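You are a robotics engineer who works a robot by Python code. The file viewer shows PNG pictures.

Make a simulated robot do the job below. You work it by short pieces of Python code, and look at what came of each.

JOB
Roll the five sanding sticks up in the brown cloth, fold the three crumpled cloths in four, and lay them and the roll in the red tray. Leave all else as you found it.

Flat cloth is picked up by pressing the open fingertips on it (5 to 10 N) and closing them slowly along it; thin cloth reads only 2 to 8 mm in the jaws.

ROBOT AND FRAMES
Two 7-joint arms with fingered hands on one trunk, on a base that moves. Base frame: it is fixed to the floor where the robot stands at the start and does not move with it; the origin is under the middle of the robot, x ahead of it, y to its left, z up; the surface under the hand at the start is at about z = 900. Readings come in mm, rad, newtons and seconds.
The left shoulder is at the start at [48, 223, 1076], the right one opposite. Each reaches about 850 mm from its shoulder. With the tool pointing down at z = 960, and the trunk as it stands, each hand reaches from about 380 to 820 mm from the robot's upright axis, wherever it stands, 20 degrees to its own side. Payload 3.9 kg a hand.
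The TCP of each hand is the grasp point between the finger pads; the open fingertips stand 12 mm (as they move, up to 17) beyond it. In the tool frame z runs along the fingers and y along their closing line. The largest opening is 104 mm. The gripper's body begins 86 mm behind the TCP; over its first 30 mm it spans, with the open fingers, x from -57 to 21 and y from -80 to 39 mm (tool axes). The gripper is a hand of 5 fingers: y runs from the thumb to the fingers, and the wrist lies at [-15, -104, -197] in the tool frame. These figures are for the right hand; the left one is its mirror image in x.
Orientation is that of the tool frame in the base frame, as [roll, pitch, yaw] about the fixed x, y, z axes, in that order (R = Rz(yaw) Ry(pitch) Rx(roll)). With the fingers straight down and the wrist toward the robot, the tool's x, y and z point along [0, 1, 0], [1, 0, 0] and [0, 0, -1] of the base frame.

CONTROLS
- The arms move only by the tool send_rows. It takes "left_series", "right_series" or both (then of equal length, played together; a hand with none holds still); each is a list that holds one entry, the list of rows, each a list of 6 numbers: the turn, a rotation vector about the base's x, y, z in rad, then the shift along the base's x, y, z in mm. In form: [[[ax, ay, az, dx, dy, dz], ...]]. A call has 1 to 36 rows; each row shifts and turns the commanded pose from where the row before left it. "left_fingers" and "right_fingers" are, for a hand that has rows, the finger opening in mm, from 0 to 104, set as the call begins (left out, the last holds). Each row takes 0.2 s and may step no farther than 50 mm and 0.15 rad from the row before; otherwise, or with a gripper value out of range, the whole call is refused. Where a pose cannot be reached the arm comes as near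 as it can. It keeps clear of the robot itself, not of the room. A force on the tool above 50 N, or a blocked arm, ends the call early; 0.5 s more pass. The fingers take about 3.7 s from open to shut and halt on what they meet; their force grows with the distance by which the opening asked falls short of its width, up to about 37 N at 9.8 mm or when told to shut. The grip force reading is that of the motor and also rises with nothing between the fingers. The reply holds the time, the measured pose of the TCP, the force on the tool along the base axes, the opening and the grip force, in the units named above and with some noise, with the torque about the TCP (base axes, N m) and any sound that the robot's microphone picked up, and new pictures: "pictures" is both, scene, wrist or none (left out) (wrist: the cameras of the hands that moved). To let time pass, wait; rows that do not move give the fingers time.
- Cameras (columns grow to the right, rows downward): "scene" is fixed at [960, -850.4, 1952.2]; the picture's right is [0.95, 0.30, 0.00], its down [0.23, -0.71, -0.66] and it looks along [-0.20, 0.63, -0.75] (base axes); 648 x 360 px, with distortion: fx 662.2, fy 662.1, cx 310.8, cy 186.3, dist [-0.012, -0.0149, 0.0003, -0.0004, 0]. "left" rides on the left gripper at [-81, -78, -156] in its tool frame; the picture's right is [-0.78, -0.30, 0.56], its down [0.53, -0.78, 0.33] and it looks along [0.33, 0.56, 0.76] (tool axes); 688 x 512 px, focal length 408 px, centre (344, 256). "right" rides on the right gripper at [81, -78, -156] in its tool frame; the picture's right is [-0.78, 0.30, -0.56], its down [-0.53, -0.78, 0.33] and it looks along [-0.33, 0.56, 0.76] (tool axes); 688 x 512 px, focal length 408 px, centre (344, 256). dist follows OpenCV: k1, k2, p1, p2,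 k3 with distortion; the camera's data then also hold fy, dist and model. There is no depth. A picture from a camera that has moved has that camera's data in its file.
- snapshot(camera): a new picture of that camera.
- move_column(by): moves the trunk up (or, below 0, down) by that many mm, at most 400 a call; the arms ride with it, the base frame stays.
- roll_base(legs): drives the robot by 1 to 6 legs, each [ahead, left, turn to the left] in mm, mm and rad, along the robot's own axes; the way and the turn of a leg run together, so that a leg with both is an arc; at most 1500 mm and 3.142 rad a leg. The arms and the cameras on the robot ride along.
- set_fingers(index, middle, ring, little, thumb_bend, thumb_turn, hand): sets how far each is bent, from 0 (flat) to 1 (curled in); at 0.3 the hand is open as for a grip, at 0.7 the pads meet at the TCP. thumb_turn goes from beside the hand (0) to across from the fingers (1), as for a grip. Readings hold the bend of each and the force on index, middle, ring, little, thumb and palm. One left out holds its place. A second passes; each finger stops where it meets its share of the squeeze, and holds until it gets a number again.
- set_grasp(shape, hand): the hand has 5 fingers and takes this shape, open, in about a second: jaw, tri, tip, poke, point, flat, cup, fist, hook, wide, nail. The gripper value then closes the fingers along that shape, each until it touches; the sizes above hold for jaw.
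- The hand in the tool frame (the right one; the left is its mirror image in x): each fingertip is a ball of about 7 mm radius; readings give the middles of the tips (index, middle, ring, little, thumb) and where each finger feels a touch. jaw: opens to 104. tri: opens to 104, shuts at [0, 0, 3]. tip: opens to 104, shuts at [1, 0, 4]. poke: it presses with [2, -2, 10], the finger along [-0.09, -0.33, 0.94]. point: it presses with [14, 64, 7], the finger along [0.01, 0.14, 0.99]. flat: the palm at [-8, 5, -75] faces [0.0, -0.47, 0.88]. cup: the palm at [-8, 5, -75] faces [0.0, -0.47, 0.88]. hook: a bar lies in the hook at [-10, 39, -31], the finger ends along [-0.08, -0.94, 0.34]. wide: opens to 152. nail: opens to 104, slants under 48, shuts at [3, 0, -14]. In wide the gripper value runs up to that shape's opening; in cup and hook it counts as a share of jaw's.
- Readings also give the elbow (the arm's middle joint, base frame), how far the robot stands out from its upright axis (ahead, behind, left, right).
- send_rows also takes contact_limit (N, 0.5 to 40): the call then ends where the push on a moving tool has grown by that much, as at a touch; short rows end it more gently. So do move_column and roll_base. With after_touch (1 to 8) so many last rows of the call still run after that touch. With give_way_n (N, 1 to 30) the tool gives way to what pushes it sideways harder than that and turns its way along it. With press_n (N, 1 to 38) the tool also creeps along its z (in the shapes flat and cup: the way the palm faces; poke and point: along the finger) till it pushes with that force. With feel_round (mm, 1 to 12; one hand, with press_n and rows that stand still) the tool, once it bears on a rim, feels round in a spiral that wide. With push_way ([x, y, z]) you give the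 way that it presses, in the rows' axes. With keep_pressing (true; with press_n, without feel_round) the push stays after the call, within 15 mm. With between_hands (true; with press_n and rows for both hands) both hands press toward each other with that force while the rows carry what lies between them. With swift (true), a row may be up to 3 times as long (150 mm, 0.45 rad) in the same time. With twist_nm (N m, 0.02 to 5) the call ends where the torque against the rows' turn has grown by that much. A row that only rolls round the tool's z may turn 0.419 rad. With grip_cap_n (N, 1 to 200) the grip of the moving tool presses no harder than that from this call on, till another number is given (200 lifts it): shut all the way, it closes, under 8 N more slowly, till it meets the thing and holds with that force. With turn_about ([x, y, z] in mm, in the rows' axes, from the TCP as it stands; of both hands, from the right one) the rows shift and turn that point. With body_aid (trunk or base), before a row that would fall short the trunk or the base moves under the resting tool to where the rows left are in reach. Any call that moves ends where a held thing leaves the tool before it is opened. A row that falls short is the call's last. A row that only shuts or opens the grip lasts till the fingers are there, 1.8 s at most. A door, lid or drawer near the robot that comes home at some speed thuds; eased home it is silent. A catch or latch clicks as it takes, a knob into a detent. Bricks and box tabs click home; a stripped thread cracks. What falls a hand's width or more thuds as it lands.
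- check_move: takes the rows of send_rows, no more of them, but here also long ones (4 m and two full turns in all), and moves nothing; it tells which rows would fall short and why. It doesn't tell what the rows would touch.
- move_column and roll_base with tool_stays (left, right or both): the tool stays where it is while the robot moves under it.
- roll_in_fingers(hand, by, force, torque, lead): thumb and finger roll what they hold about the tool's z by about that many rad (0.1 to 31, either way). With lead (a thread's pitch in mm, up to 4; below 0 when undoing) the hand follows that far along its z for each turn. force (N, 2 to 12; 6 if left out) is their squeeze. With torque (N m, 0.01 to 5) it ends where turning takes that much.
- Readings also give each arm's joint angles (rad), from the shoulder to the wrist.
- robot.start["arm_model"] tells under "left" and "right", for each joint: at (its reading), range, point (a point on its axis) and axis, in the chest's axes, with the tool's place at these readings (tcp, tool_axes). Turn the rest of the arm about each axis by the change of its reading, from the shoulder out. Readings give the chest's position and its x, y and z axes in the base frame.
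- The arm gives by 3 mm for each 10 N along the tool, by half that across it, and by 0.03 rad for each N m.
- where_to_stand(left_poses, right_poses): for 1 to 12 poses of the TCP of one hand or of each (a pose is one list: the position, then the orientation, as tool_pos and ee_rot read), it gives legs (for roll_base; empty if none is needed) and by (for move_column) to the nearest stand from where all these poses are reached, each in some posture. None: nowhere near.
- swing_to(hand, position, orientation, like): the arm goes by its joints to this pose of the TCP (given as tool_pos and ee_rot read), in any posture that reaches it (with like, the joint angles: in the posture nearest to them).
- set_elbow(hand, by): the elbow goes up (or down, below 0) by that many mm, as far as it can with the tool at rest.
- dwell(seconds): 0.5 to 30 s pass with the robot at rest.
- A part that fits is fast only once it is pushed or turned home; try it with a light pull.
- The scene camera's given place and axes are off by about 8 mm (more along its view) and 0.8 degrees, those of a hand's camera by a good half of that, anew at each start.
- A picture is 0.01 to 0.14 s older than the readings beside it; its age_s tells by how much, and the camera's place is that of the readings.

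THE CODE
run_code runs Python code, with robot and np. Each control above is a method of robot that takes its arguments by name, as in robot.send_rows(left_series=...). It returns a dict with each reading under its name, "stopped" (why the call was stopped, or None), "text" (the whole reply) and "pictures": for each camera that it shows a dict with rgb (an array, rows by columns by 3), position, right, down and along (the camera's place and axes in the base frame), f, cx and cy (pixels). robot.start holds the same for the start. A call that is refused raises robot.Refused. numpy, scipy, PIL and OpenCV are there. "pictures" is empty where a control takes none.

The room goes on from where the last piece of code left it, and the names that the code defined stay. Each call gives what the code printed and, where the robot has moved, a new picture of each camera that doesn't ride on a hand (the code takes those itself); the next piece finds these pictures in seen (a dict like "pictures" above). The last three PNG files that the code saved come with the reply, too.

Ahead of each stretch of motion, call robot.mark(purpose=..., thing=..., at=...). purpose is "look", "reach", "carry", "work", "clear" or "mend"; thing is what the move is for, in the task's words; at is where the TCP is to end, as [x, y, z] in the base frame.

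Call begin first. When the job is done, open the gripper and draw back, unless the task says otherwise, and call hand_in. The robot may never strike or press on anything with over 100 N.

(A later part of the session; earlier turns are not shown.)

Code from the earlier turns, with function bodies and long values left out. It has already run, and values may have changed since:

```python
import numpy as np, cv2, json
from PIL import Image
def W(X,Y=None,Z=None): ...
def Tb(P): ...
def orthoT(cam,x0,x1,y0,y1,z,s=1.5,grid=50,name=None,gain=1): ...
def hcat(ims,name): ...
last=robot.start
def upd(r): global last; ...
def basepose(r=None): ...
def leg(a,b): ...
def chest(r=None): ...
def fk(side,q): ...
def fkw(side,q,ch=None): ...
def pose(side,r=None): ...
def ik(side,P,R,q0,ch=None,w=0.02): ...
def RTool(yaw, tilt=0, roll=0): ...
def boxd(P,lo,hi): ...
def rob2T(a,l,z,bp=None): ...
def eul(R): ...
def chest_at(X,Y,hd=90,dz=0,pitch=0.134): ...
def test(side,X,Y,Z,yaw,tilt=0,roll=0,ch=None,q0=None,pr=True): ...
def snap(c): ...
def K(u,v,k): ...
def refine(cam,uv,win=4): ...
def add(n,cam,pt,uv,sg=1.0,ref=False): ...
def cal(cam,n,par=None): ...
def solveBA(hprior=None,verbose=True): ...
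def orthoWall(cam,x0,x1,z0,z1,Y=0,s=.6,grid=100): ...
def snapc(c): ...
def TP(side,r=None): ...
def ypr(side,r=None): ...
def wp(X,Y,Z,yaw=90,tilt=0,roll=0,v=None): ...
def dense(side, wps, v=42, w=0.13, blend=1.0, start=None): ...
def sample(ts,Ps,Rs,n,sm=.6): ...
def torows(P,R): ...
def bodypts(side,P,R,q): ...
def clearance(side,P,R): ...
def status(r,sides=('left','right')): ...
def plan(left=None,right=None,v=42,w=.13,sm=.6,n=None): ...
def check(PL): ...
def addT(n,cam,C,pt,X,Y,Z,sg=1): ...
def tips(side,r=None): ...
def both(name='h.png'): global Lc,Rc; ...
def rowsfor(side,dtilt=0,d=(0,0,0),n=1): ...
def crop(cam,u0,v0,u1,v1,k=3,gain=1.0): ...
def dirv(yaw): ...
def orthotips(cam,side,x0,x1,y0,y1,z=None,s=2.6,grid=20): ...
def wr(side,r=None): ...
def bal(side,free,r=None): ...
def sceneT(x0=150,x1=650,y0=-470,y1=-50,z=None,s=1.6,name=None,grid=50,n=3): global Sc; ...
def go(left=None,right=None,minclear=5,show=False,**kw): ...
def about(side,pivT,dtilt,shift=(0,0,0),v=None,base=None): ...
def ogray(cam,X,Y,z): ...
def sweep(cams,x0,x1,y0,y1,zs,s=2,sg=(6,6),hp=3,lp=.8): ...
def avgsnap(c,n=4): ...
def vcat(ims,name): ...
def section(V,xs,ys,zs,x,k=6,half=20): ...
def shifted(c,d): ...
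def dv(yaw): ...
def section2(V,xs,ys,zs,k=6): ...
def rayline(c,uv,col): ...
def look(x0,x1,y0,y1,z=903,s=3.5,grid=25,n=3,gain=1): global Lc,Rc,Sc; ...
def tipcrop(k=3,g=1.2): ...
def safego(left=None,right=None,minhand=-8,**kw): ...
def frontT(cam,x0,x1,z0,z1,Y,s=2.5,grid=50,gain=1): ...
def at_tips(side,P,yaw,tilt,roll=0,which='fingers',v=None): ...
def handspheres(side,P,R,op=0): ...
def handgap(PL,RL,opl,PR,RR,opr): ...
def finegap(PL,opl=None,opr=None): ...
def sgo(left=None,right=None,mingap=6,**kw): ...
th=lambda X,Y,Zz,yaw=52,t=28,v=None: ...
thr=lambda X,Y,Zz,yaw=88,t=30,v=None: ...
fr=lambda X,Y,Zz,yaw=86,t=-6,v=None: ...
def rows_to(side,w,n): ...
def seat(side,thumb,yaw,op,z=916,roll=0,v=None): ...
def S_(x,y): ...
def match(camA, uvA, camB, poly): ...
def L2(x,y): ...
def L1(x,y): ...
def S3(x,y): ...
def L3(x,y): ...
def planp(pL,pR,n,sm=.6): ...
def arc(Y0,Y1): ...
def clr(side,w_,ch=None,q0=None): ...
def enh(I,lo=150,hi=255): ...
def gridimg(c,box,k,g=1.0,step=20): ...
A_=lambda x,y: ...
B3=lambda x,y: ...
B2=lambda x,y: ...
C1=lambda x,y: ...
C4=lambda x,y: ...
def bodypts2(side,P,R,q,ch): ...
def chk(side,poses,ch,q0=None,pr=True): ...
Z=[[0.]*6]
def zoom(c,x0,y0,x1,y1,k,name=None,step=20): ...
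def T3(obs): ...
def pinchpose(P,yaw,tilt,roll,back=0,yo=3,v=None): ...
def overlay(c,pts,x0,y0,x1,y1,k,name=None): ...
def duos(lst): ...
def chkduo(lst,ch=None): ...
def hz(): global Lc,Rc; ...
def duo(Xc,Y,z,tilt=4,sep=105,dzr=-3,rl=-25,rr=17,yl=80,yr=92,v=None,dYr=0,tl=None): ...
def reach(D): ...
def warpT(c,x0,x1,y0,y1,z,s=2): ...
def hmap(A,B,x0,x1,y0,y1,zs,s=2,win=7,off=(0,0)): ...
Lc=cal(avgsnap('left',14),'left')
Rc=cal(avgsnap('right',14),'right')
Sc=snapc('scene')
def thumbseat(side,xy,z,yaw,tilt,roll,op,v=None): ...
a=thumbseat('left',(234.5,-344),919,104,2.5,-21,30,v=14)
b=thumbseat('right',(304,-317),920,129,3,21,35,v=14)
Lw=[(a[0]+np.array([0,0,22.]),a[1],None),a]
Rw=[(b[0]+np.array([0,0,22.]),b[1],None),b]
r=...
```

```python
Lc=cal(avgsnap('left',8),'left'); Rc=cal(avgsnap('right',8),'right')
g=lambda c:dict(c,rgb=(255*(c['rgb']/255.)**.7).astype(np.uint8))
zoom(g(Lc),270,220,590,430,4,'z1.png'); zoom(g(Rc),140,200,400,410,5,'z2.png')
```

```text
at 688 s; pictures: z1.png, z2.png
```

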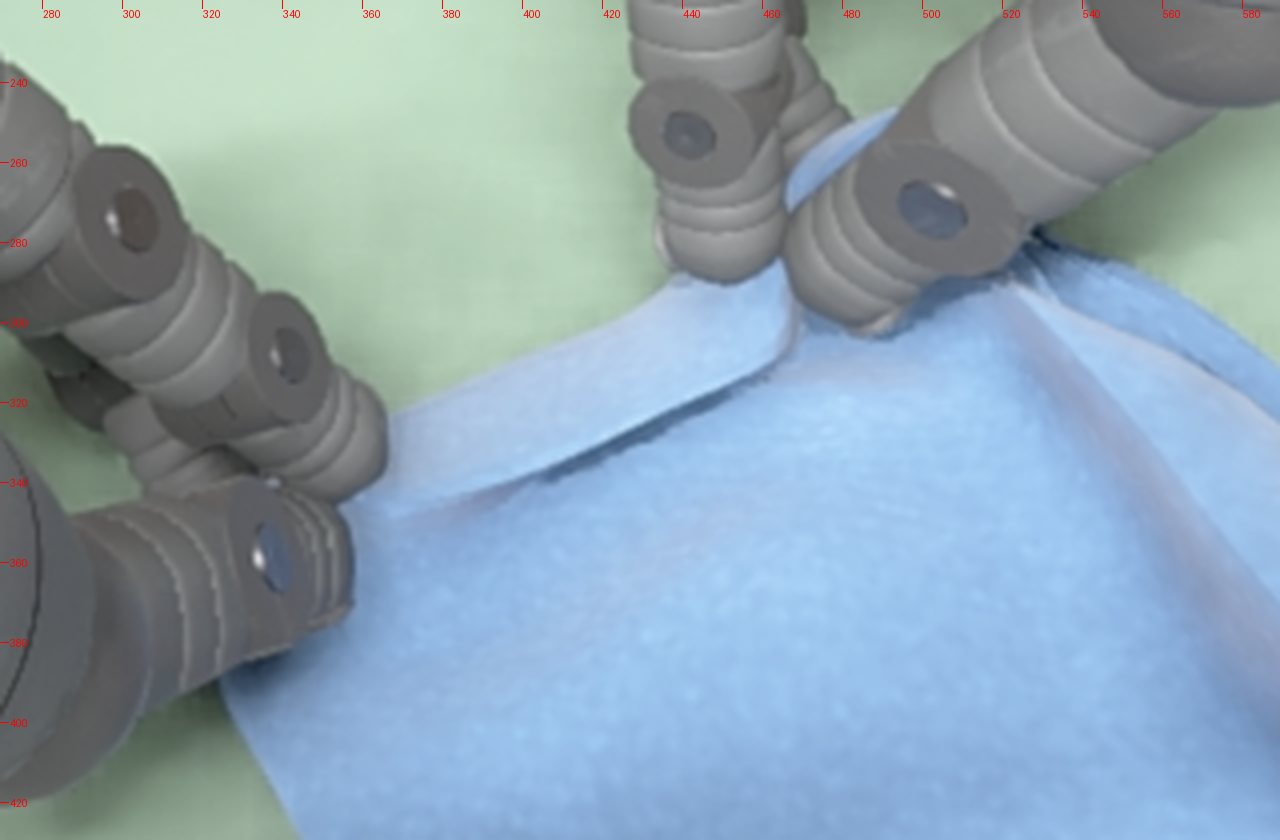

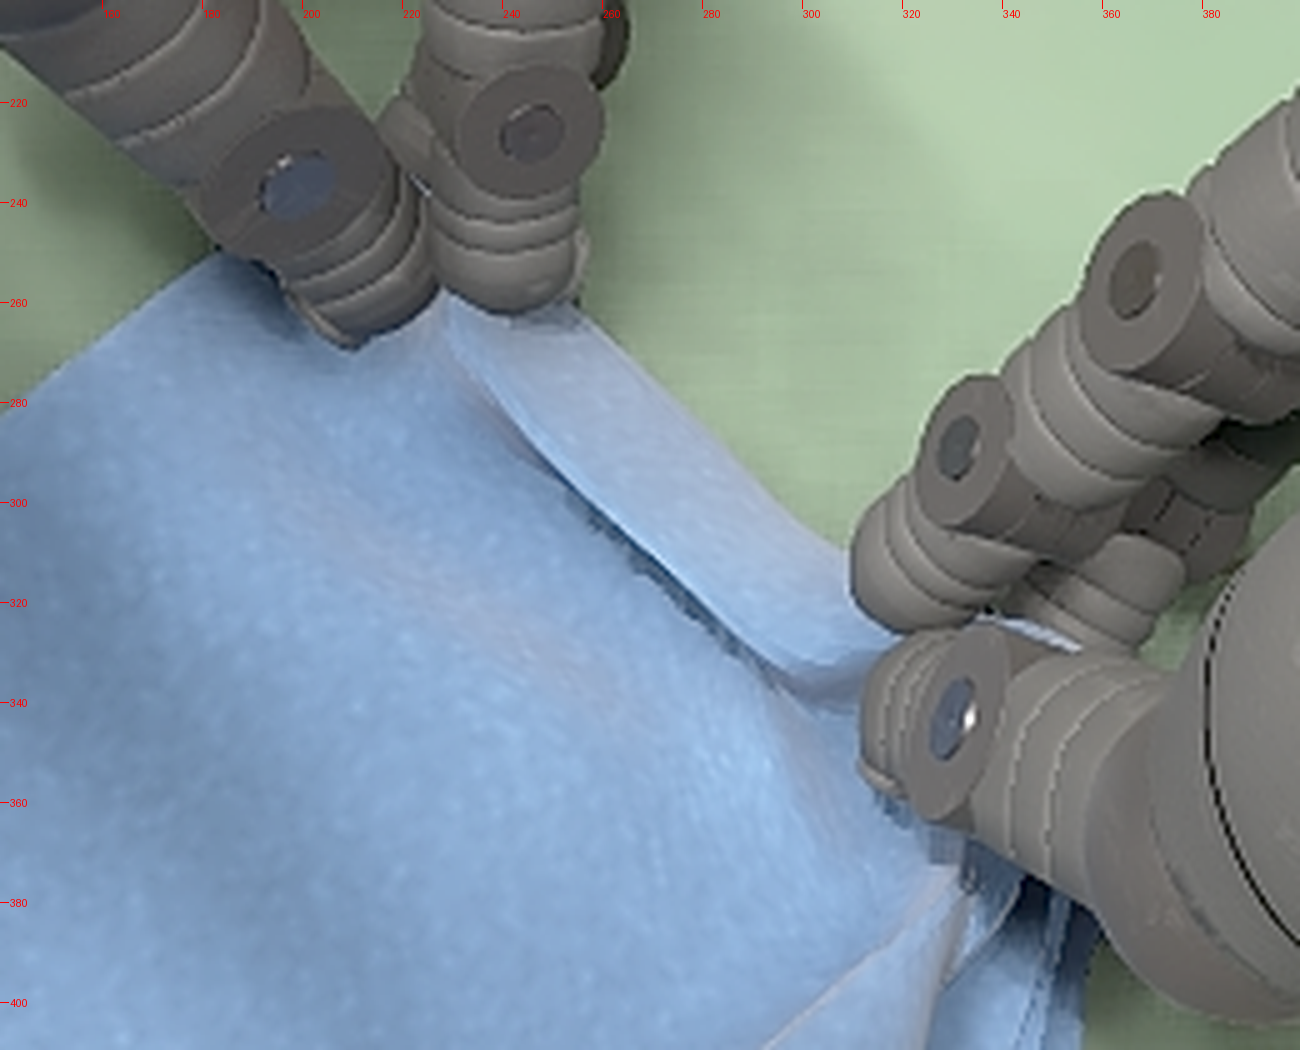

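```python
robot.mark(purpose='carry',thing='blue cloth',at=W(302,-315,942).tolist())
d=np.r_[-8*dv(116)[:2],26]
r=upd(robot.send_rows(left_series=[rowsfor('left',0,d,4)],right_series=[rowsfor('right',0,d,4)])); status(r)
Lc=cal(avgsnap('left',5),'left'); Rc=cal(avgsnap('right',5),'right')
hcat([zoom(g(Lc),250,200,640,512,3),zoom(g(Rc),40,200,430,512,3)],'z1.png')
```

```text
left T [ 235.6 -343.4  939.2] ypr [103.6   2.4 -21.2] F [2.1, 0.6, -0.6] w 0.0 g 24.9 ff [0.0, 0.1, 0.1, 0.0, 0.0, 0.0]
right T [ 301.9 -316.   938.2] ypr [128.8   3.   20.9] F [-2.4, 0.2, -0.4] w 0.0 g 25.1 ff [0.1, 0.1, 0.1, 0.0, 0.0, 0.1]
t 689.2 stopped None ["left joints allow a turn about the tool's z of: [1.92, -4.887]", "right joints allow a turn about the tool's z of: [2.793, -0.175]"]
at 689 s; pictures: scene
```

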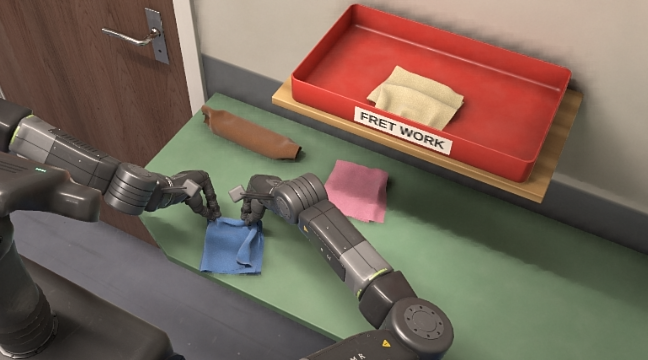

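```python
hcat([zoom(g(Lc),280,210,610,512,3),zoom(g(Rc),80,210,410,512,3)],'z1.png')
```

```text
at 689 s; pictures: z1.png
```

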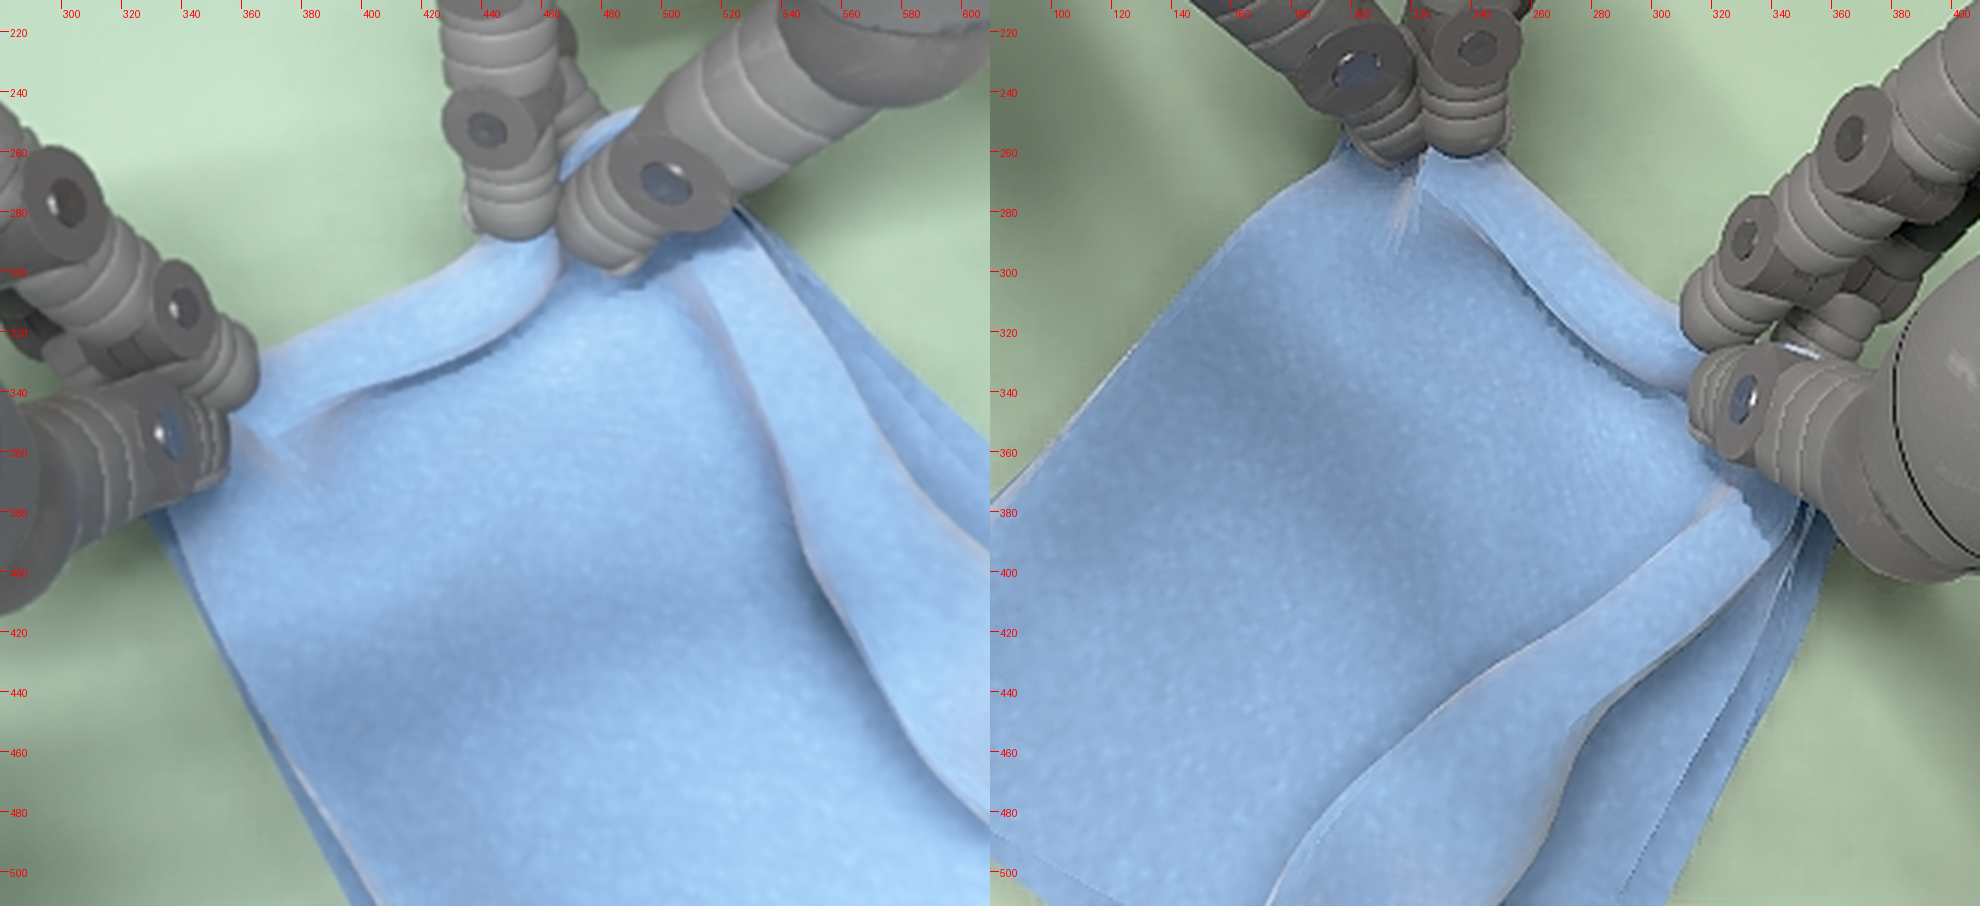

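```python
OFF={s:(np.array(last[s+'_fingertips'])[1]+np.array(last[s+'_fingertips'])[4])/2 for s in ('left','right')}
Pp={s:Tb(pose(s)[0]+pose(s)[1]@OFF[s]) for s in OFF}; print(OFF,Pp,np.linalg.norm(Pp['left']-Pp['right']))
dd=Pp['right']-Pp['left']; print('pair yaw',90+np.degrees(np.arctan2(dd[1],dd[0])))
def pp(side,P,yaw,tilt,roll,v=None):
    R=RTool(yaw,tilt,roll); return (W(*P)-R@OFF[side],R,v)
def duo(Xc,Y,z,yaw=90,tl=8,tr=2,rl=-12,rr=28,sep=74,toel=9,toer=16,v=None):
    u=np.array([np.sin(np.radians(yaw)),-np.cos(np.radians(yaw)),0]); c=np.array([Xc,Y,z])
    return pp('left',c-u*sep/2,yaw-toel,tl,rl,v),pp('right',c+u*sep/2,yaw+toer,tr,rr,v)
L_=[(283,-350,990,108,3,3,-20,22),(310,-385,1060,98,5,2,-16,25),(380,-380,1200,92),(425,-345,1365),(431,-270,1385),(431,-205,1345),(431,-160,1285),(431,-122,1243),(425,-122,1243),(425,-122,1243,90,8,2,-6,33)]
chkduo(L_)
```

```text
{'left': array([ 5.3 , -0.55,  3.55]), 'right': array([-3.05, -3.8 ,  3.7 ])} {'left': array([ 232.15079154, -344.61326433,  933.95410768]), 'right': array([ 305.28873833, -317.84806636,  933.46460966])} 77.88308347976995
pair yaw 110.10035247095998
(283, -350, 990, 108, 3, 3, -20, 22) [(0, (131, 'knuck', 'table'), (75, 4, 'table')), (0, (71, 'body', 'shelf'), (74, 12, 'shelf'))] 26.0
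(310, -385, 1060, 98, 5, 2, -16, 25) [(0, (128, 'knuck', 'shelf'), (124, 7, 'shelf')), (0, (64, 'body', 'shelf'), (78, 10, 'shelf'))] 25.5
(380, -380, 1200, 92) [(0, (86, 'knuck', 'trayF'), (78, 6, 'trayF')), (0, (55, 'knuck', 'trayF'), (58, 8, 'trayF'))] 29.8
(425, -345, 1365) [(0, (156, 'knuck', 'trayF'), (111, 4, 'trayF')), (0, (138, 'knuck', 'trayF'), (109, 4, 'trayF'))] 29.8
(431, -270, 1385) [(0, (163, 'knuck', 'trayF'), (100, 4, 'trayF')), (0, (151, 'knuck', 'trayF'), (101, 4, 'trayF'))] 29.8
(431, -205, 1345) [(0, (123, 'knuck', 'trayL'), (66, 4, 'trayL')), (0, (118, 'body', 'trayF'), (75, 4, 'trayF'))] 29.8
(431, -160, 1285) [(0, (63, 'knuck', 'trayL'), (19, 4, 'trayL')), (0, (84, 'body', 'trayF'), (68, 5, 'shelf'))] 29.8
(431, -122, 1243) [(0, (21, 'knuck', 'trayL'), (7, 2, 'trayL')), (0, (47, 'knuck', 'trayB'), (26, 5, 'shelf'))] 29.8
(425, -122, 1243) [(0, (21, 'knuck', 'trayL'), (3, 2, 'trayL')), (0, (47, 'knuck', 'trayB'), (26, 5, 'shelf'))] 29.8
(425, -122, 1243, 90, 8, 2, -6, 33) [(0, (23, 'knuck', 'trayL'), (6, 2, 'trayL')), (0, (44, 'knuck', 'trayB'), (25, 5, 'shelf'))] 31.6
at 689 s; pictures: none, as the robot has not moved
```

```python
D=duos([dict(Xc=283,Y=-352,z=990,yaw=109,tl=3,tr=3,rl=-20,rr=22,sep=75,toel=7,toer=18),dict(Xc=308,Y=-385,z=1060,yaw=100,tl=5,tr=2,rl=-17,rr=25,toel=8),(378,-382,1200,92),(425,-350,1350)])
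PLn=plan(D['left'],D['right'],34); print(finegap(PLn,0,0))
print([round(float(np.linalg.norm(PLn['left'][0][i]+PLn['left'][1][i].as_matrix()@OFF['left']-PLn['right'][0][i]-PLn['right'][1][i].as_matrix()@OFF['right']))) for i in range(len(PLn['left'][0]))])
```

```text
(25.4, (np.int64(14), np.int64(14)), 6)
[78, 78, 77, 75, 74, 73, 73, 72, 73, 73, 73, 73, 73, 74, 74, 74, 74]
at 689 s; pictures: none, as the robot has not moved
```

```python
robot.mark(purpose='carry',thing='blue cloth',at=W(468,-122,1246).tolist())
r=sgo(**D,v=34)
Lc=cal(avgsnap('left',5),'left'); Rc=cal(avgsnap('right',5),'right')
hcat([zoom(g(Lc),280,210,610,512,3),zoom(g(Rc),80,210,410,512,3)],'z1.png')
sceneT(300,560,-480,-270,z=1300,s=4,name='s.png',grid=25,n=5)
```

```text
left T [ 391.2 -351.  1354. ] ypr [ 81.    8.  -11.7] F [0.2, 0.4, -0.9] w 0.0 g 10.9 ff [0.0, 0.0, 0.0, 0.1, 0.1, 0.0]
right T [ 460.  -346.  1354.8] ypr [106.3   2.2  28. ] F [-0.8, 0.1, -0.2] w 0.0 g 11.4 ff [0.0, 0.1, 0.1, 0.0, 0.1, 0.1]
t 693.8 stopped None ["left joints allow a turn about the tool's z of: [0.873, -1.396]", "right joints allow a turn about the tool's z of: [1.92, -0.698]"]
at 694 s; pictures: scene, z1.png, s.png
```

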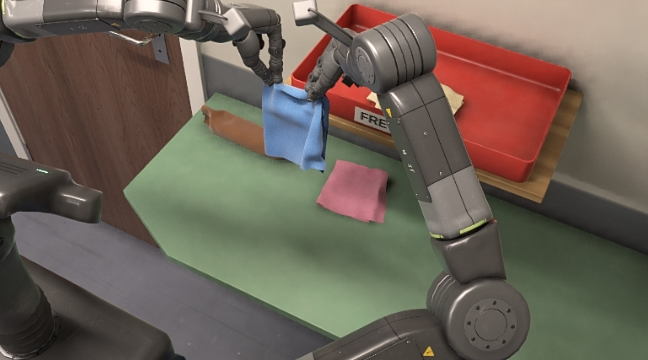

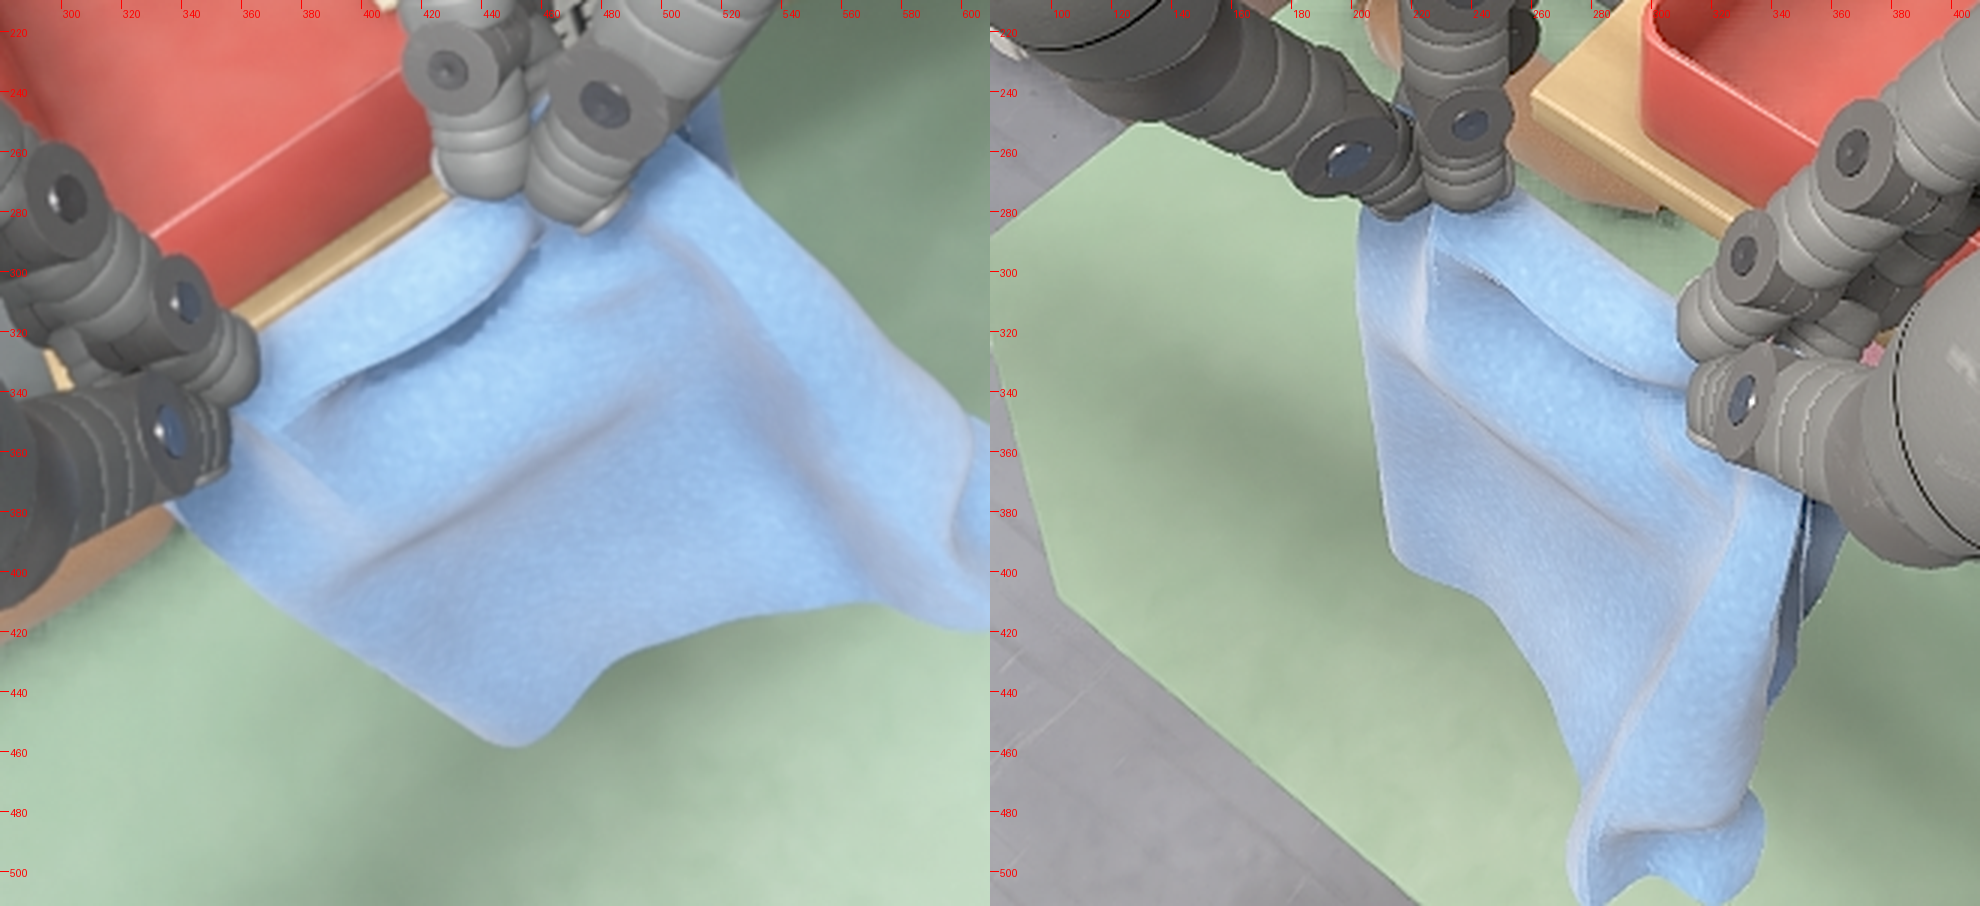

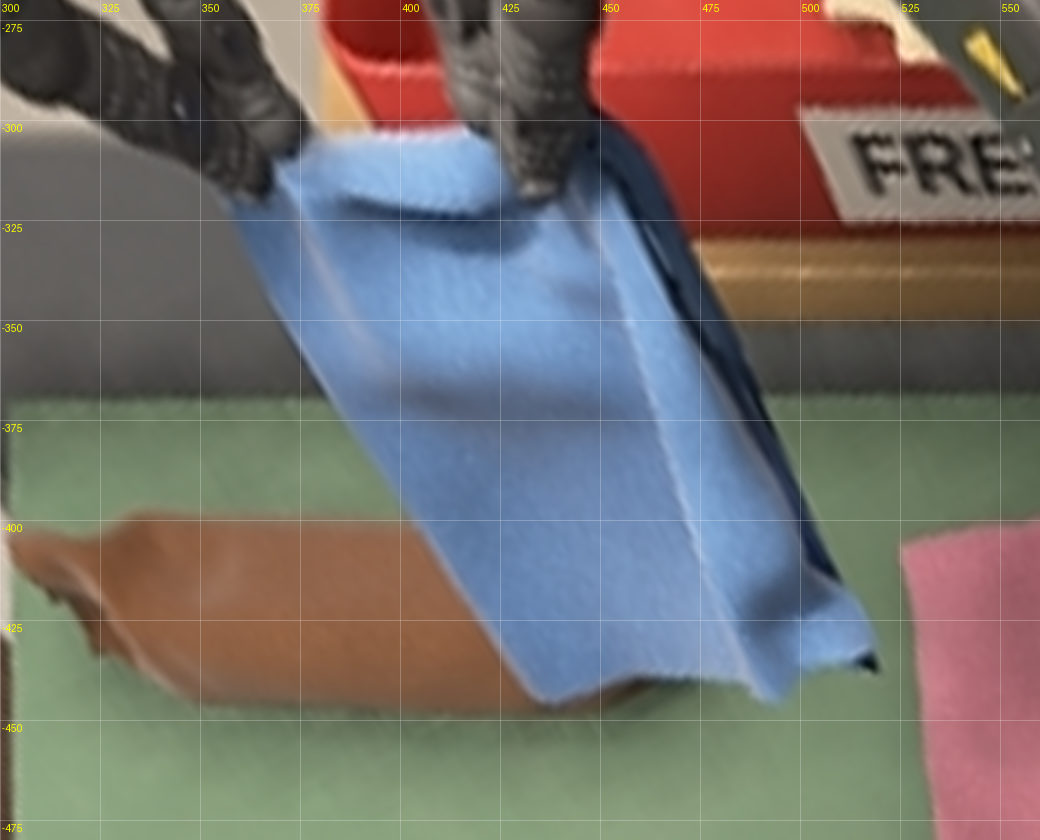

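```python
print('closed tail',T3([(Lc,447,457),(Rc,216,396)]))
print('flute',T3([(Lc,605,419),(Rc,278,511)]))
hcat([Image.fromarray(g(Lc)['rgb']),Image.fromarray(g(Rc)['rgb'])],'h.png')
zoom(g(Sc),245,60,345,185,8,'s.png',10)
print(last['left_finger_force'],last['right_finger_force'],last['left_fingertips'],last['right_fingertips'])
```

```text
closed tail (array([ 403.4, -390.4, 1234.7]), array([4.8, 4.8]))
flute (array([ 482.3, -420.2, 1263.8]), array([4.8, 4.8]))
10.9 11.4 [[-8.9, 0.0, 4.2], [7.9, 6.1, 5.3], [24.7, -4.3, -65.5], [36.8, -5.2, -70.9], [0.4, -6.4, 4.0]] [[9.2, -0.7, 3.7], [-8.7, 2.3, 3.7], [-25.2, -3.7, -65.9], [-37.4, -5.0, -70.7], [1.2, -10.7, 4.6]]
at 694 s; pictures: h.png, s.png
```

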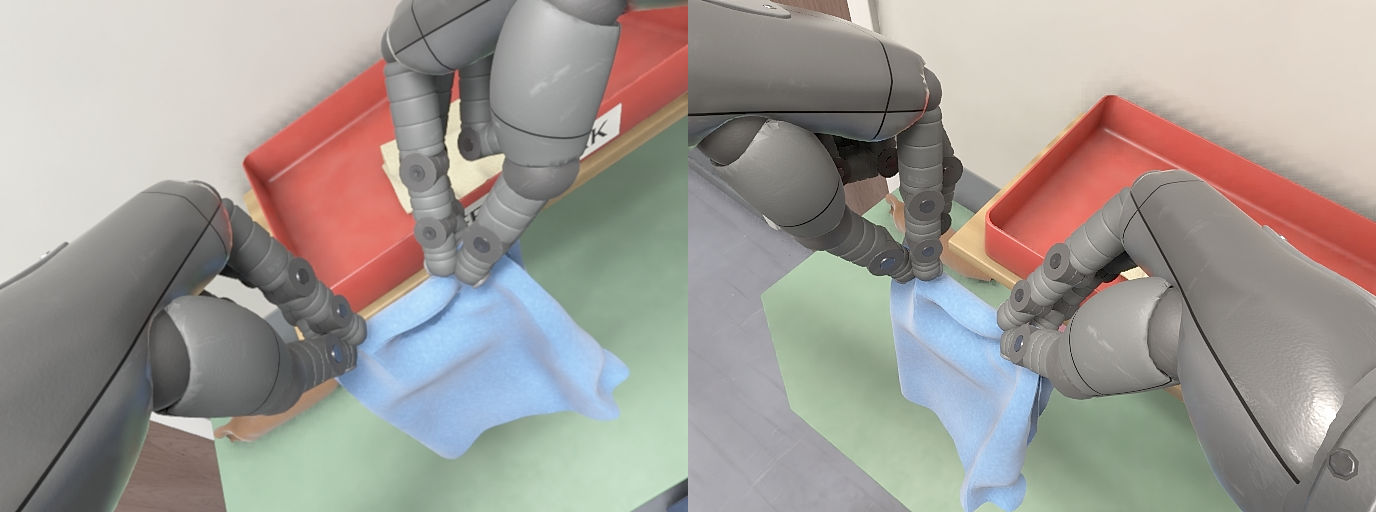

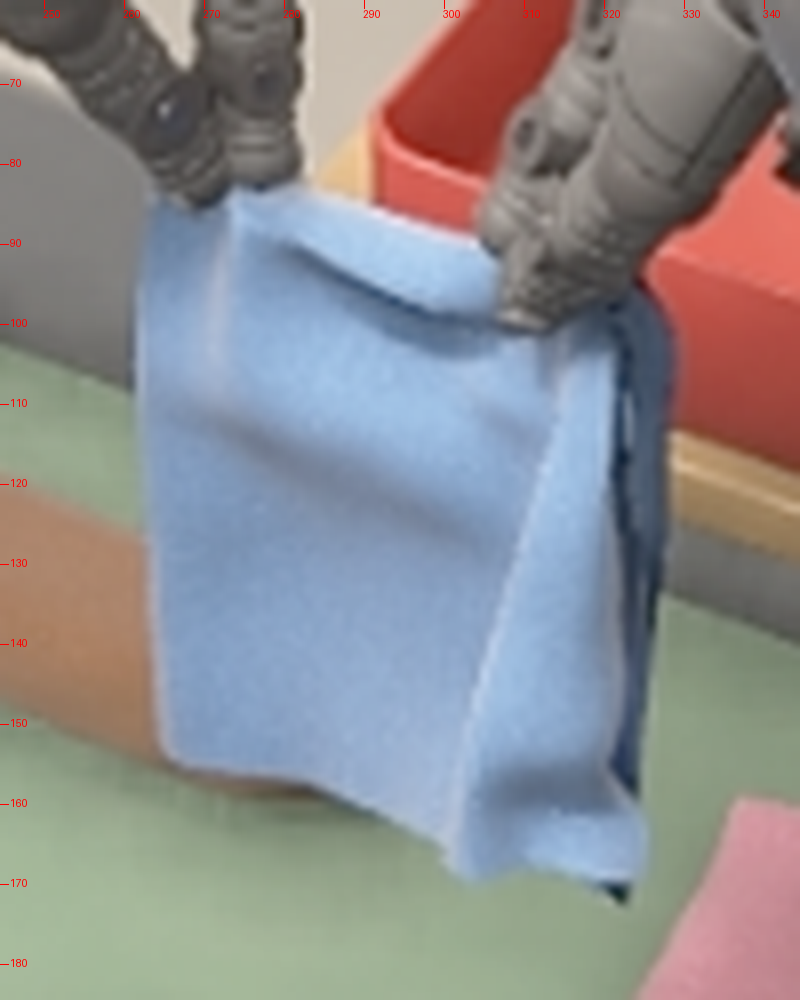

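```python
def duo(Xc,Y,z,dy=0,dz=0,tl=8,tr=2,rl=-11,rr=28,sx=73,yl=82,yr=104,v=None):
    return pp('left',(Xc-sx/2,Y,z),yl,tl,rl,v),pp('right',(Xc+sx/2,Y+dy,z+dz),yr,tr,rr,v)
L_=[dict(Xc=429,Y=-285,z=1378,dz=-10),dict(Xc=430,Y=-205,z=1362,dz=-10,dy=-3,v=24),dict(Xc=430,Y=-158,z=1305,dz=-6,dy=-8,v=20),dict(Xc=430,Y=-125,z=1262,dz=-2,dy=-11,v=14),dict(Xc=430,Y=-106,z=1243,dz=0,dy=-12,v=10)]
chkduo(L_)
D=duos(L_); PLn=plan(D['left'],D['right'],30); print(finegap(PLn,0,0),reach(D))
```

```text
{'Xc': 429, 'Y': -285, 'z': 1378, 'dz': -10} [(0, (156, 'knuck', 'trayF'), (96, 4, 'trayF')), (0, (133, 'knuck', 'trayF'), (85, 4, 'trayF'))] 20.2
{'Xc': 430, 'Y': -205, 'z': 1362, 'dz': -10, 'dy': -3, 'v': 24} [(0, (140, 'knuck', 'trayL'), (82, 4, 'trayL')), (0, (124, 'body', 'trayF'), (79, 4, 'trayF'))] 18.8
{'Xc': 430, 'Y': -158, 'z': 1305, 'dz': -6, 'dy': -8, 'v': 20} [(0, (83, 'knuck', 'trayL'), (31, 4, 'trayL')), (0, (91, 'body', 'trayF'), (73, 1, 'trayF'))] 17.4
{'Xc': 430, 'Y': -125, 'z': 1262, 'dz': -2, 'dy': -11, 'v': 14} [(0, (40, 'knuck', 'trayL'), (14, 4, 'trayL')), (0, (69, 'knuck', 'trayB'), (43, 5, 'shelf'))] 17.2
{'Xc': 430, 'Y': -106, 'z': 1243, 'dz': 0, 'dy': -12, 'v': 10} [(0, (21, 'knuck', 'trayL'), (7, 2, 'trayL')), (0, (45, 'knuck', 'trayB'), (26, 5, 'shelf'))] 17.4
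(17.2, (np.int64(14), np.int64(14)), 12) every row is in reach
at 694 s; pictures: scene
```

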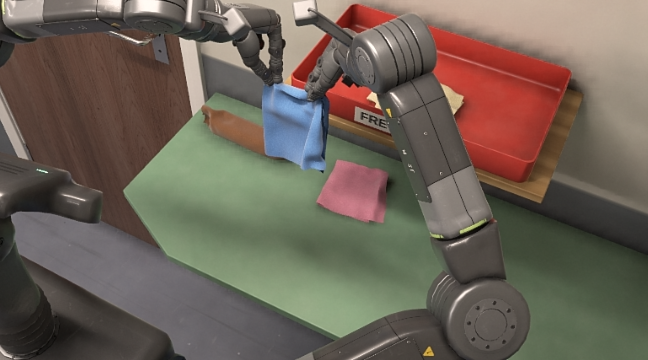

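```python
for x in L_: x.update(rr=30,yr=105)
D=duos(L_[:3]); r=sgo(**D,v=30,mingap=15)
Lc=cal(avgsnap('left',5),'left'); Rc=cal(avgsnap('right',5),'right')
hcat([Image.fromarray(g(Lc)['rgb']),Image.fromarray(g(Rc)['rgb'])],'h.png')
Sc=snapc('scene'); zoom(g(Sc),270,10,410,130,7,'s.png',10)
```

```text
left T [ 398.  -157.9 1308.9] ypr [ 82.1   8.3 -11.1] F [0.1, 0.0, -0.9] w 0.0 g 11.1 ff [0.0, 0.1, 0.1, 0.0, 0.1, 0.0]
right T [ 464.8 -163.2 1304.3] ypr [105.    2.   30.1] F [-0.6, 0.6, -0.3] w 0.0 g 11.1 ff [0.0, 0.1, 0.1, 0.0, 0.1, 0.1]
t 696.9 stopped None ["left joints allow a turn about the tool's z of: [0.349, -0.524]", "right joints allow a turn about the tool's z of: [1.047, -0.175]"]
at 697 s; pictures: scene, h.png, s.png
```

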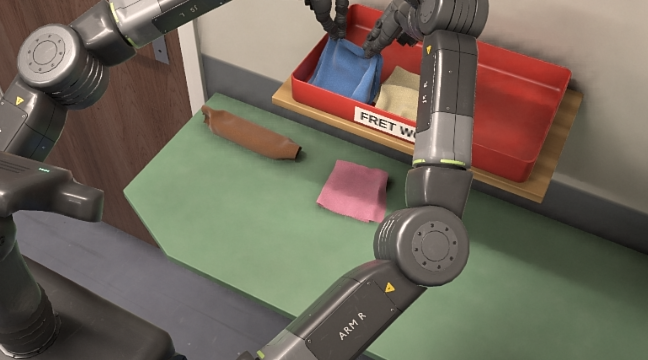

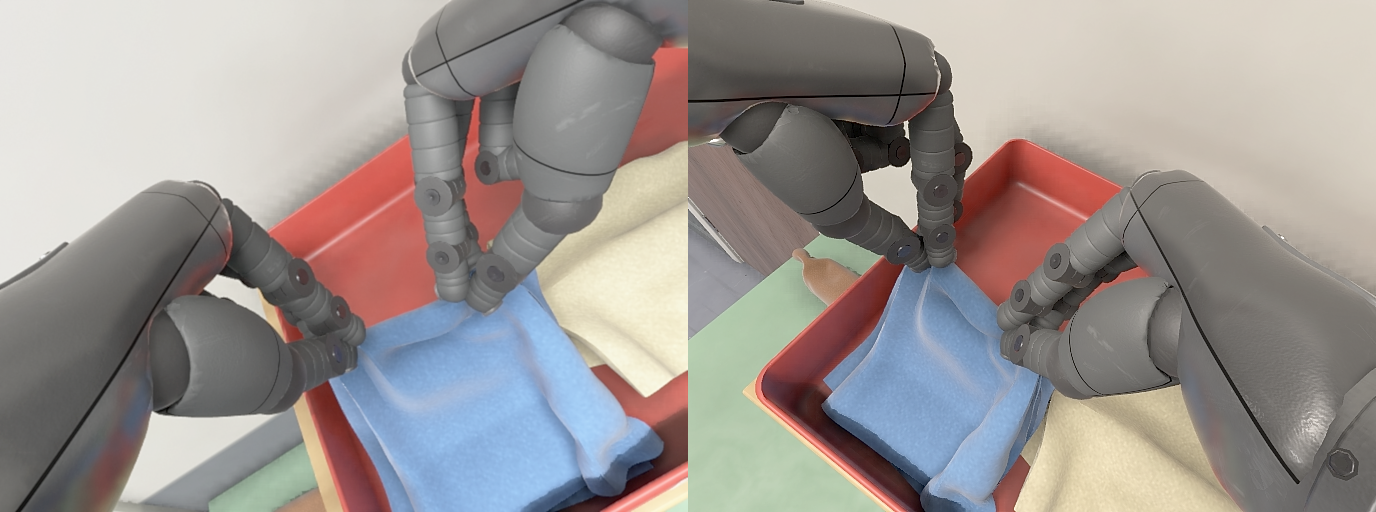

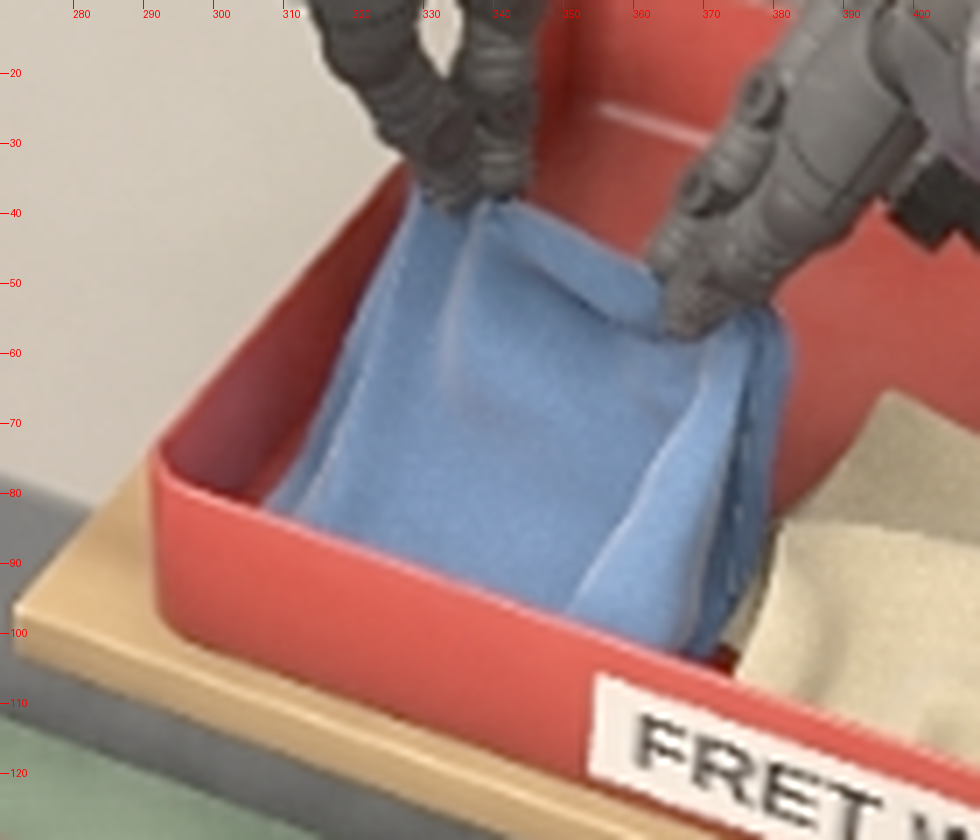

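```python
D=duos(L_[3:]); r=sgo(**D,v=20,sm=.4,mingap=15)
Lc=cal(avgsnap('left',5),'left'); Rc=cal(avgsnap('right',5),'right')
hcat([Image.fromarray(g(Lc)['rgb']),Image.fromarray(g(Rc)['rgb'])],'h.png')
Sc=snapc('scene'); zoom(g(Sc),270,10,410,130,7,'s.png',10)
```

```text
left T [ 397.8 -106.8 1247.9] ypr [ 82.1   7.9 -11. ] F [-0.7, 0.2, -0.9] w 0.0 g 10.7 ff [0.1, 0.0, 0.0, 0.0, 0.0, 0.0]
right T [ 465.2 -114.  1247.6] ypr [105.    2.   30.1] F [0.0, -0.3, 0.1] w 0.0 g 10.9 ff [0.0, 0.1, 0.1, 0.0, 0.0, 0.0]
t 699.9 stopped None ["left joints allow a turn about the tool's z of: [0.175, -0.175]", "right joints allow a turn about the tool's z of: [0.698, 0.0]"]
at 700 s; pictures: scene, h.png, s.png
```

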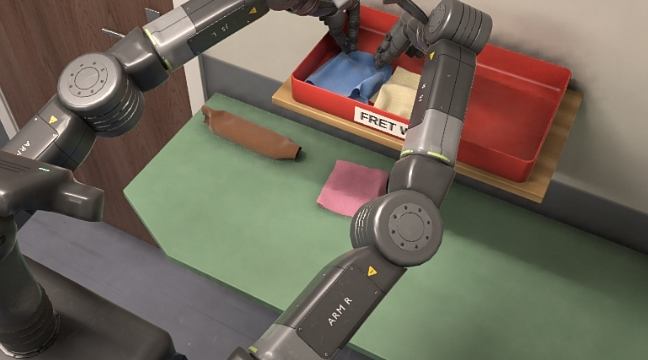

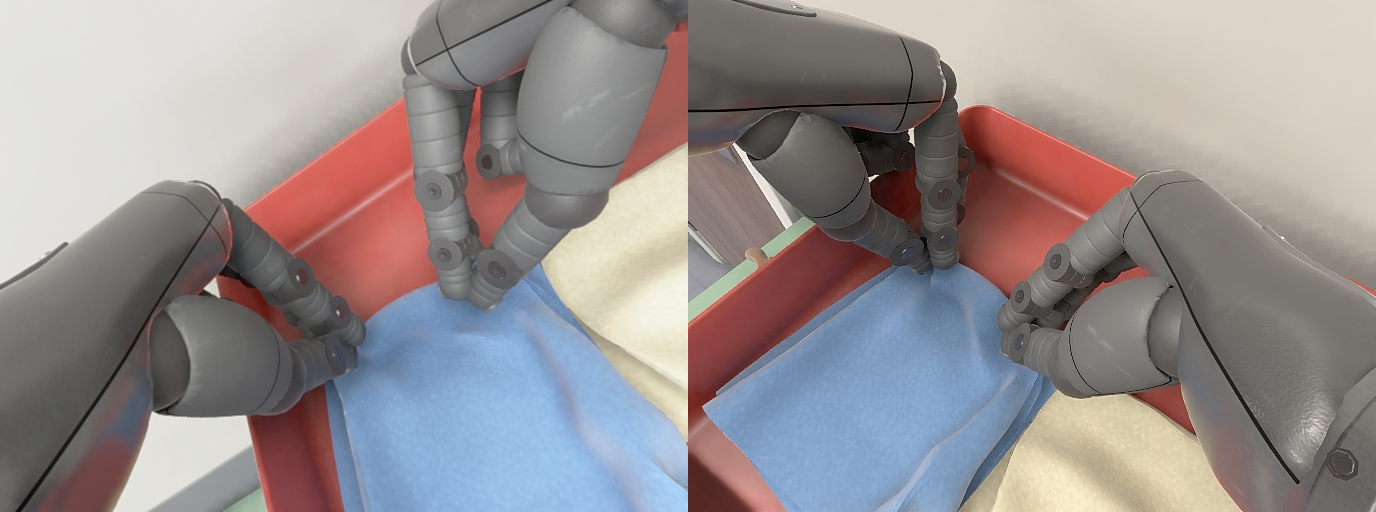

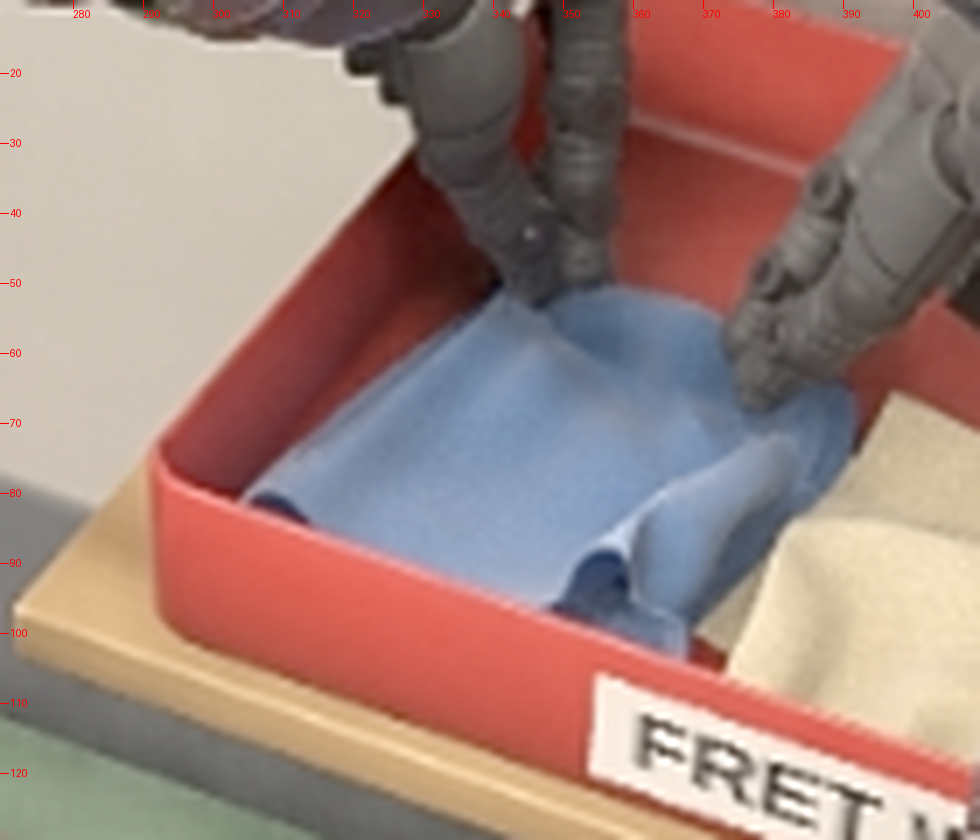

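```python
robot.mark(purpose='clear',thing='blue cloth',at=W(490,-160,1312).tolist())
r=upd(robot.send_rows(left_series=[Z+rowsfor('left',0,(2,11,1),4)],right_series=[Z+rowsfor('right',0,(-1,10,1),4)],left_fingers=24,right_fingers=24)); status(r)
Lw=[wp(398,-97,1272,82,8,-11,v=14),wp(392,-150,1312,80,8,-14)]
Rw=[wp(470,-104,1272,104,2,29,v=14),wp(505,-155,1312,98,2,22)]
r=sgo(left=Lw,right=Rw,v=25,sm=.4,mingap=12)
look(350,560,-270,-60,z=1226,s=4.2,n=8)
Sc=snapc('scene'); zoom(g(Sc),270,10,410,130,7,'s.png',10)
```

```text
left T [ 399.  -100.5 1248. ] ypr [ 82.1   7.9 -11. ] F [-0.7, 0.1, -1.0] w 26.2 g 0.0 ff [0.1, 0.0, 0.1, 0.0, 0.0, 0.2]
right T [ 463.8 -111.  1248.3] ypr [104.5   2.   30.2] F [0.1, 0.0, -0.3] w 25.3 g 0.1 ff [0.0, 0.1, 0.0, 0.0, 0.1, 0.0]
t 701.8 stopped None ['right hand out of reach, approached as far as the arm can: row 4 (row 4: joint 7 at its end (1 is at the shoulder); short by 4.0 mm and 0.0 rad)', "left joints allow a turn about the tool's z of: [0.175, 0.0]", "right joints allow a turn about the tool's z of: [0.698, 0.0]"]
Traceback (most recent call last):
  File "code296", line 5, in <module>
    r=sgo(left=Lw,right=Rw,v=25,sm=.4,mingap=12)
  File "code134", line 12, in sgo
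    if e>8: raise RuntimeError(('unreachable',s,e,q.round(2)))
            ^^^^^^^^^^^^^^^^^^^^^^^^^^^^^^^^^^^^^^^^^^^^^^^^^^
RuntimeError: ('unreachable', 'left', np.float64(21.7), array([ 2.07, -0.3 , -1.54,  0.04, -1.37,  1.27, -2.87]))
at 702 s; pictures: scene
```

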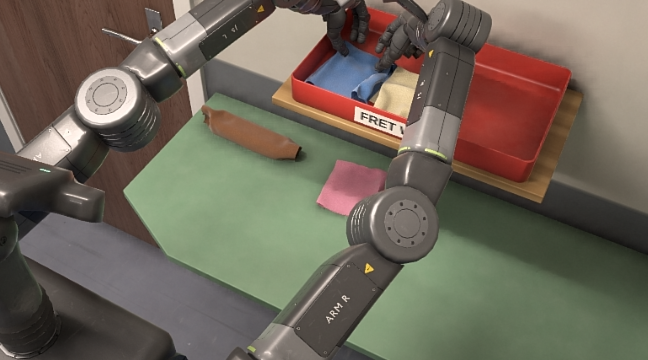

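```python
Lw=[wp(399,-102,1268,83,15,-11,v=14),wp(392,-160,1312,82,12,-14)]
Rw=[wp(470,-113,1268,100,6,29,v=14),wp(505,-165,1312,95,5,22)]
print(reach(dict(left=Lw,right=Rw)),finegap(plan(Lw,Rw),26,26))
r=sgo(left=Lw,right=Rw,v=25,sm=.4,mingap=12)
look(350,560,-270,-60,z=1226,s=4.2,n=8)
Sc=snapc('scene'); zoom(g(Sc),270,10,410,130,7,'s.png',10)
```

```text
every row is in reach (21.8, (np.int64(14), np.int64(14)), 0)
left T [ 391.2 -161.4 1310.5] ypr [ 82.2  11.9 -13.9] F [-1.0, 0.2, -1.1] w 26.2 g 0.2 ff [0.0, 0.1, 0.0, 0.0, 0.0, 0.0]
right T [ 505.3 -164.6 1310.6] ypr [95.3  4.8 21.9] F [0.1, 0.3, -0.1] w 25.3 g 0.0 ff [0.0, 0.0, 0.0, 0.0, 0.0, 0.0]
t 703.5 stopped None ["left joints allow a turn about the tool's z of: [0.349, -0.698]", "right joints allow a turn about the tool's z of: [1.222, -0.175]"]
at 704 s; pictures: scene, h.png, o.png, s.png
```

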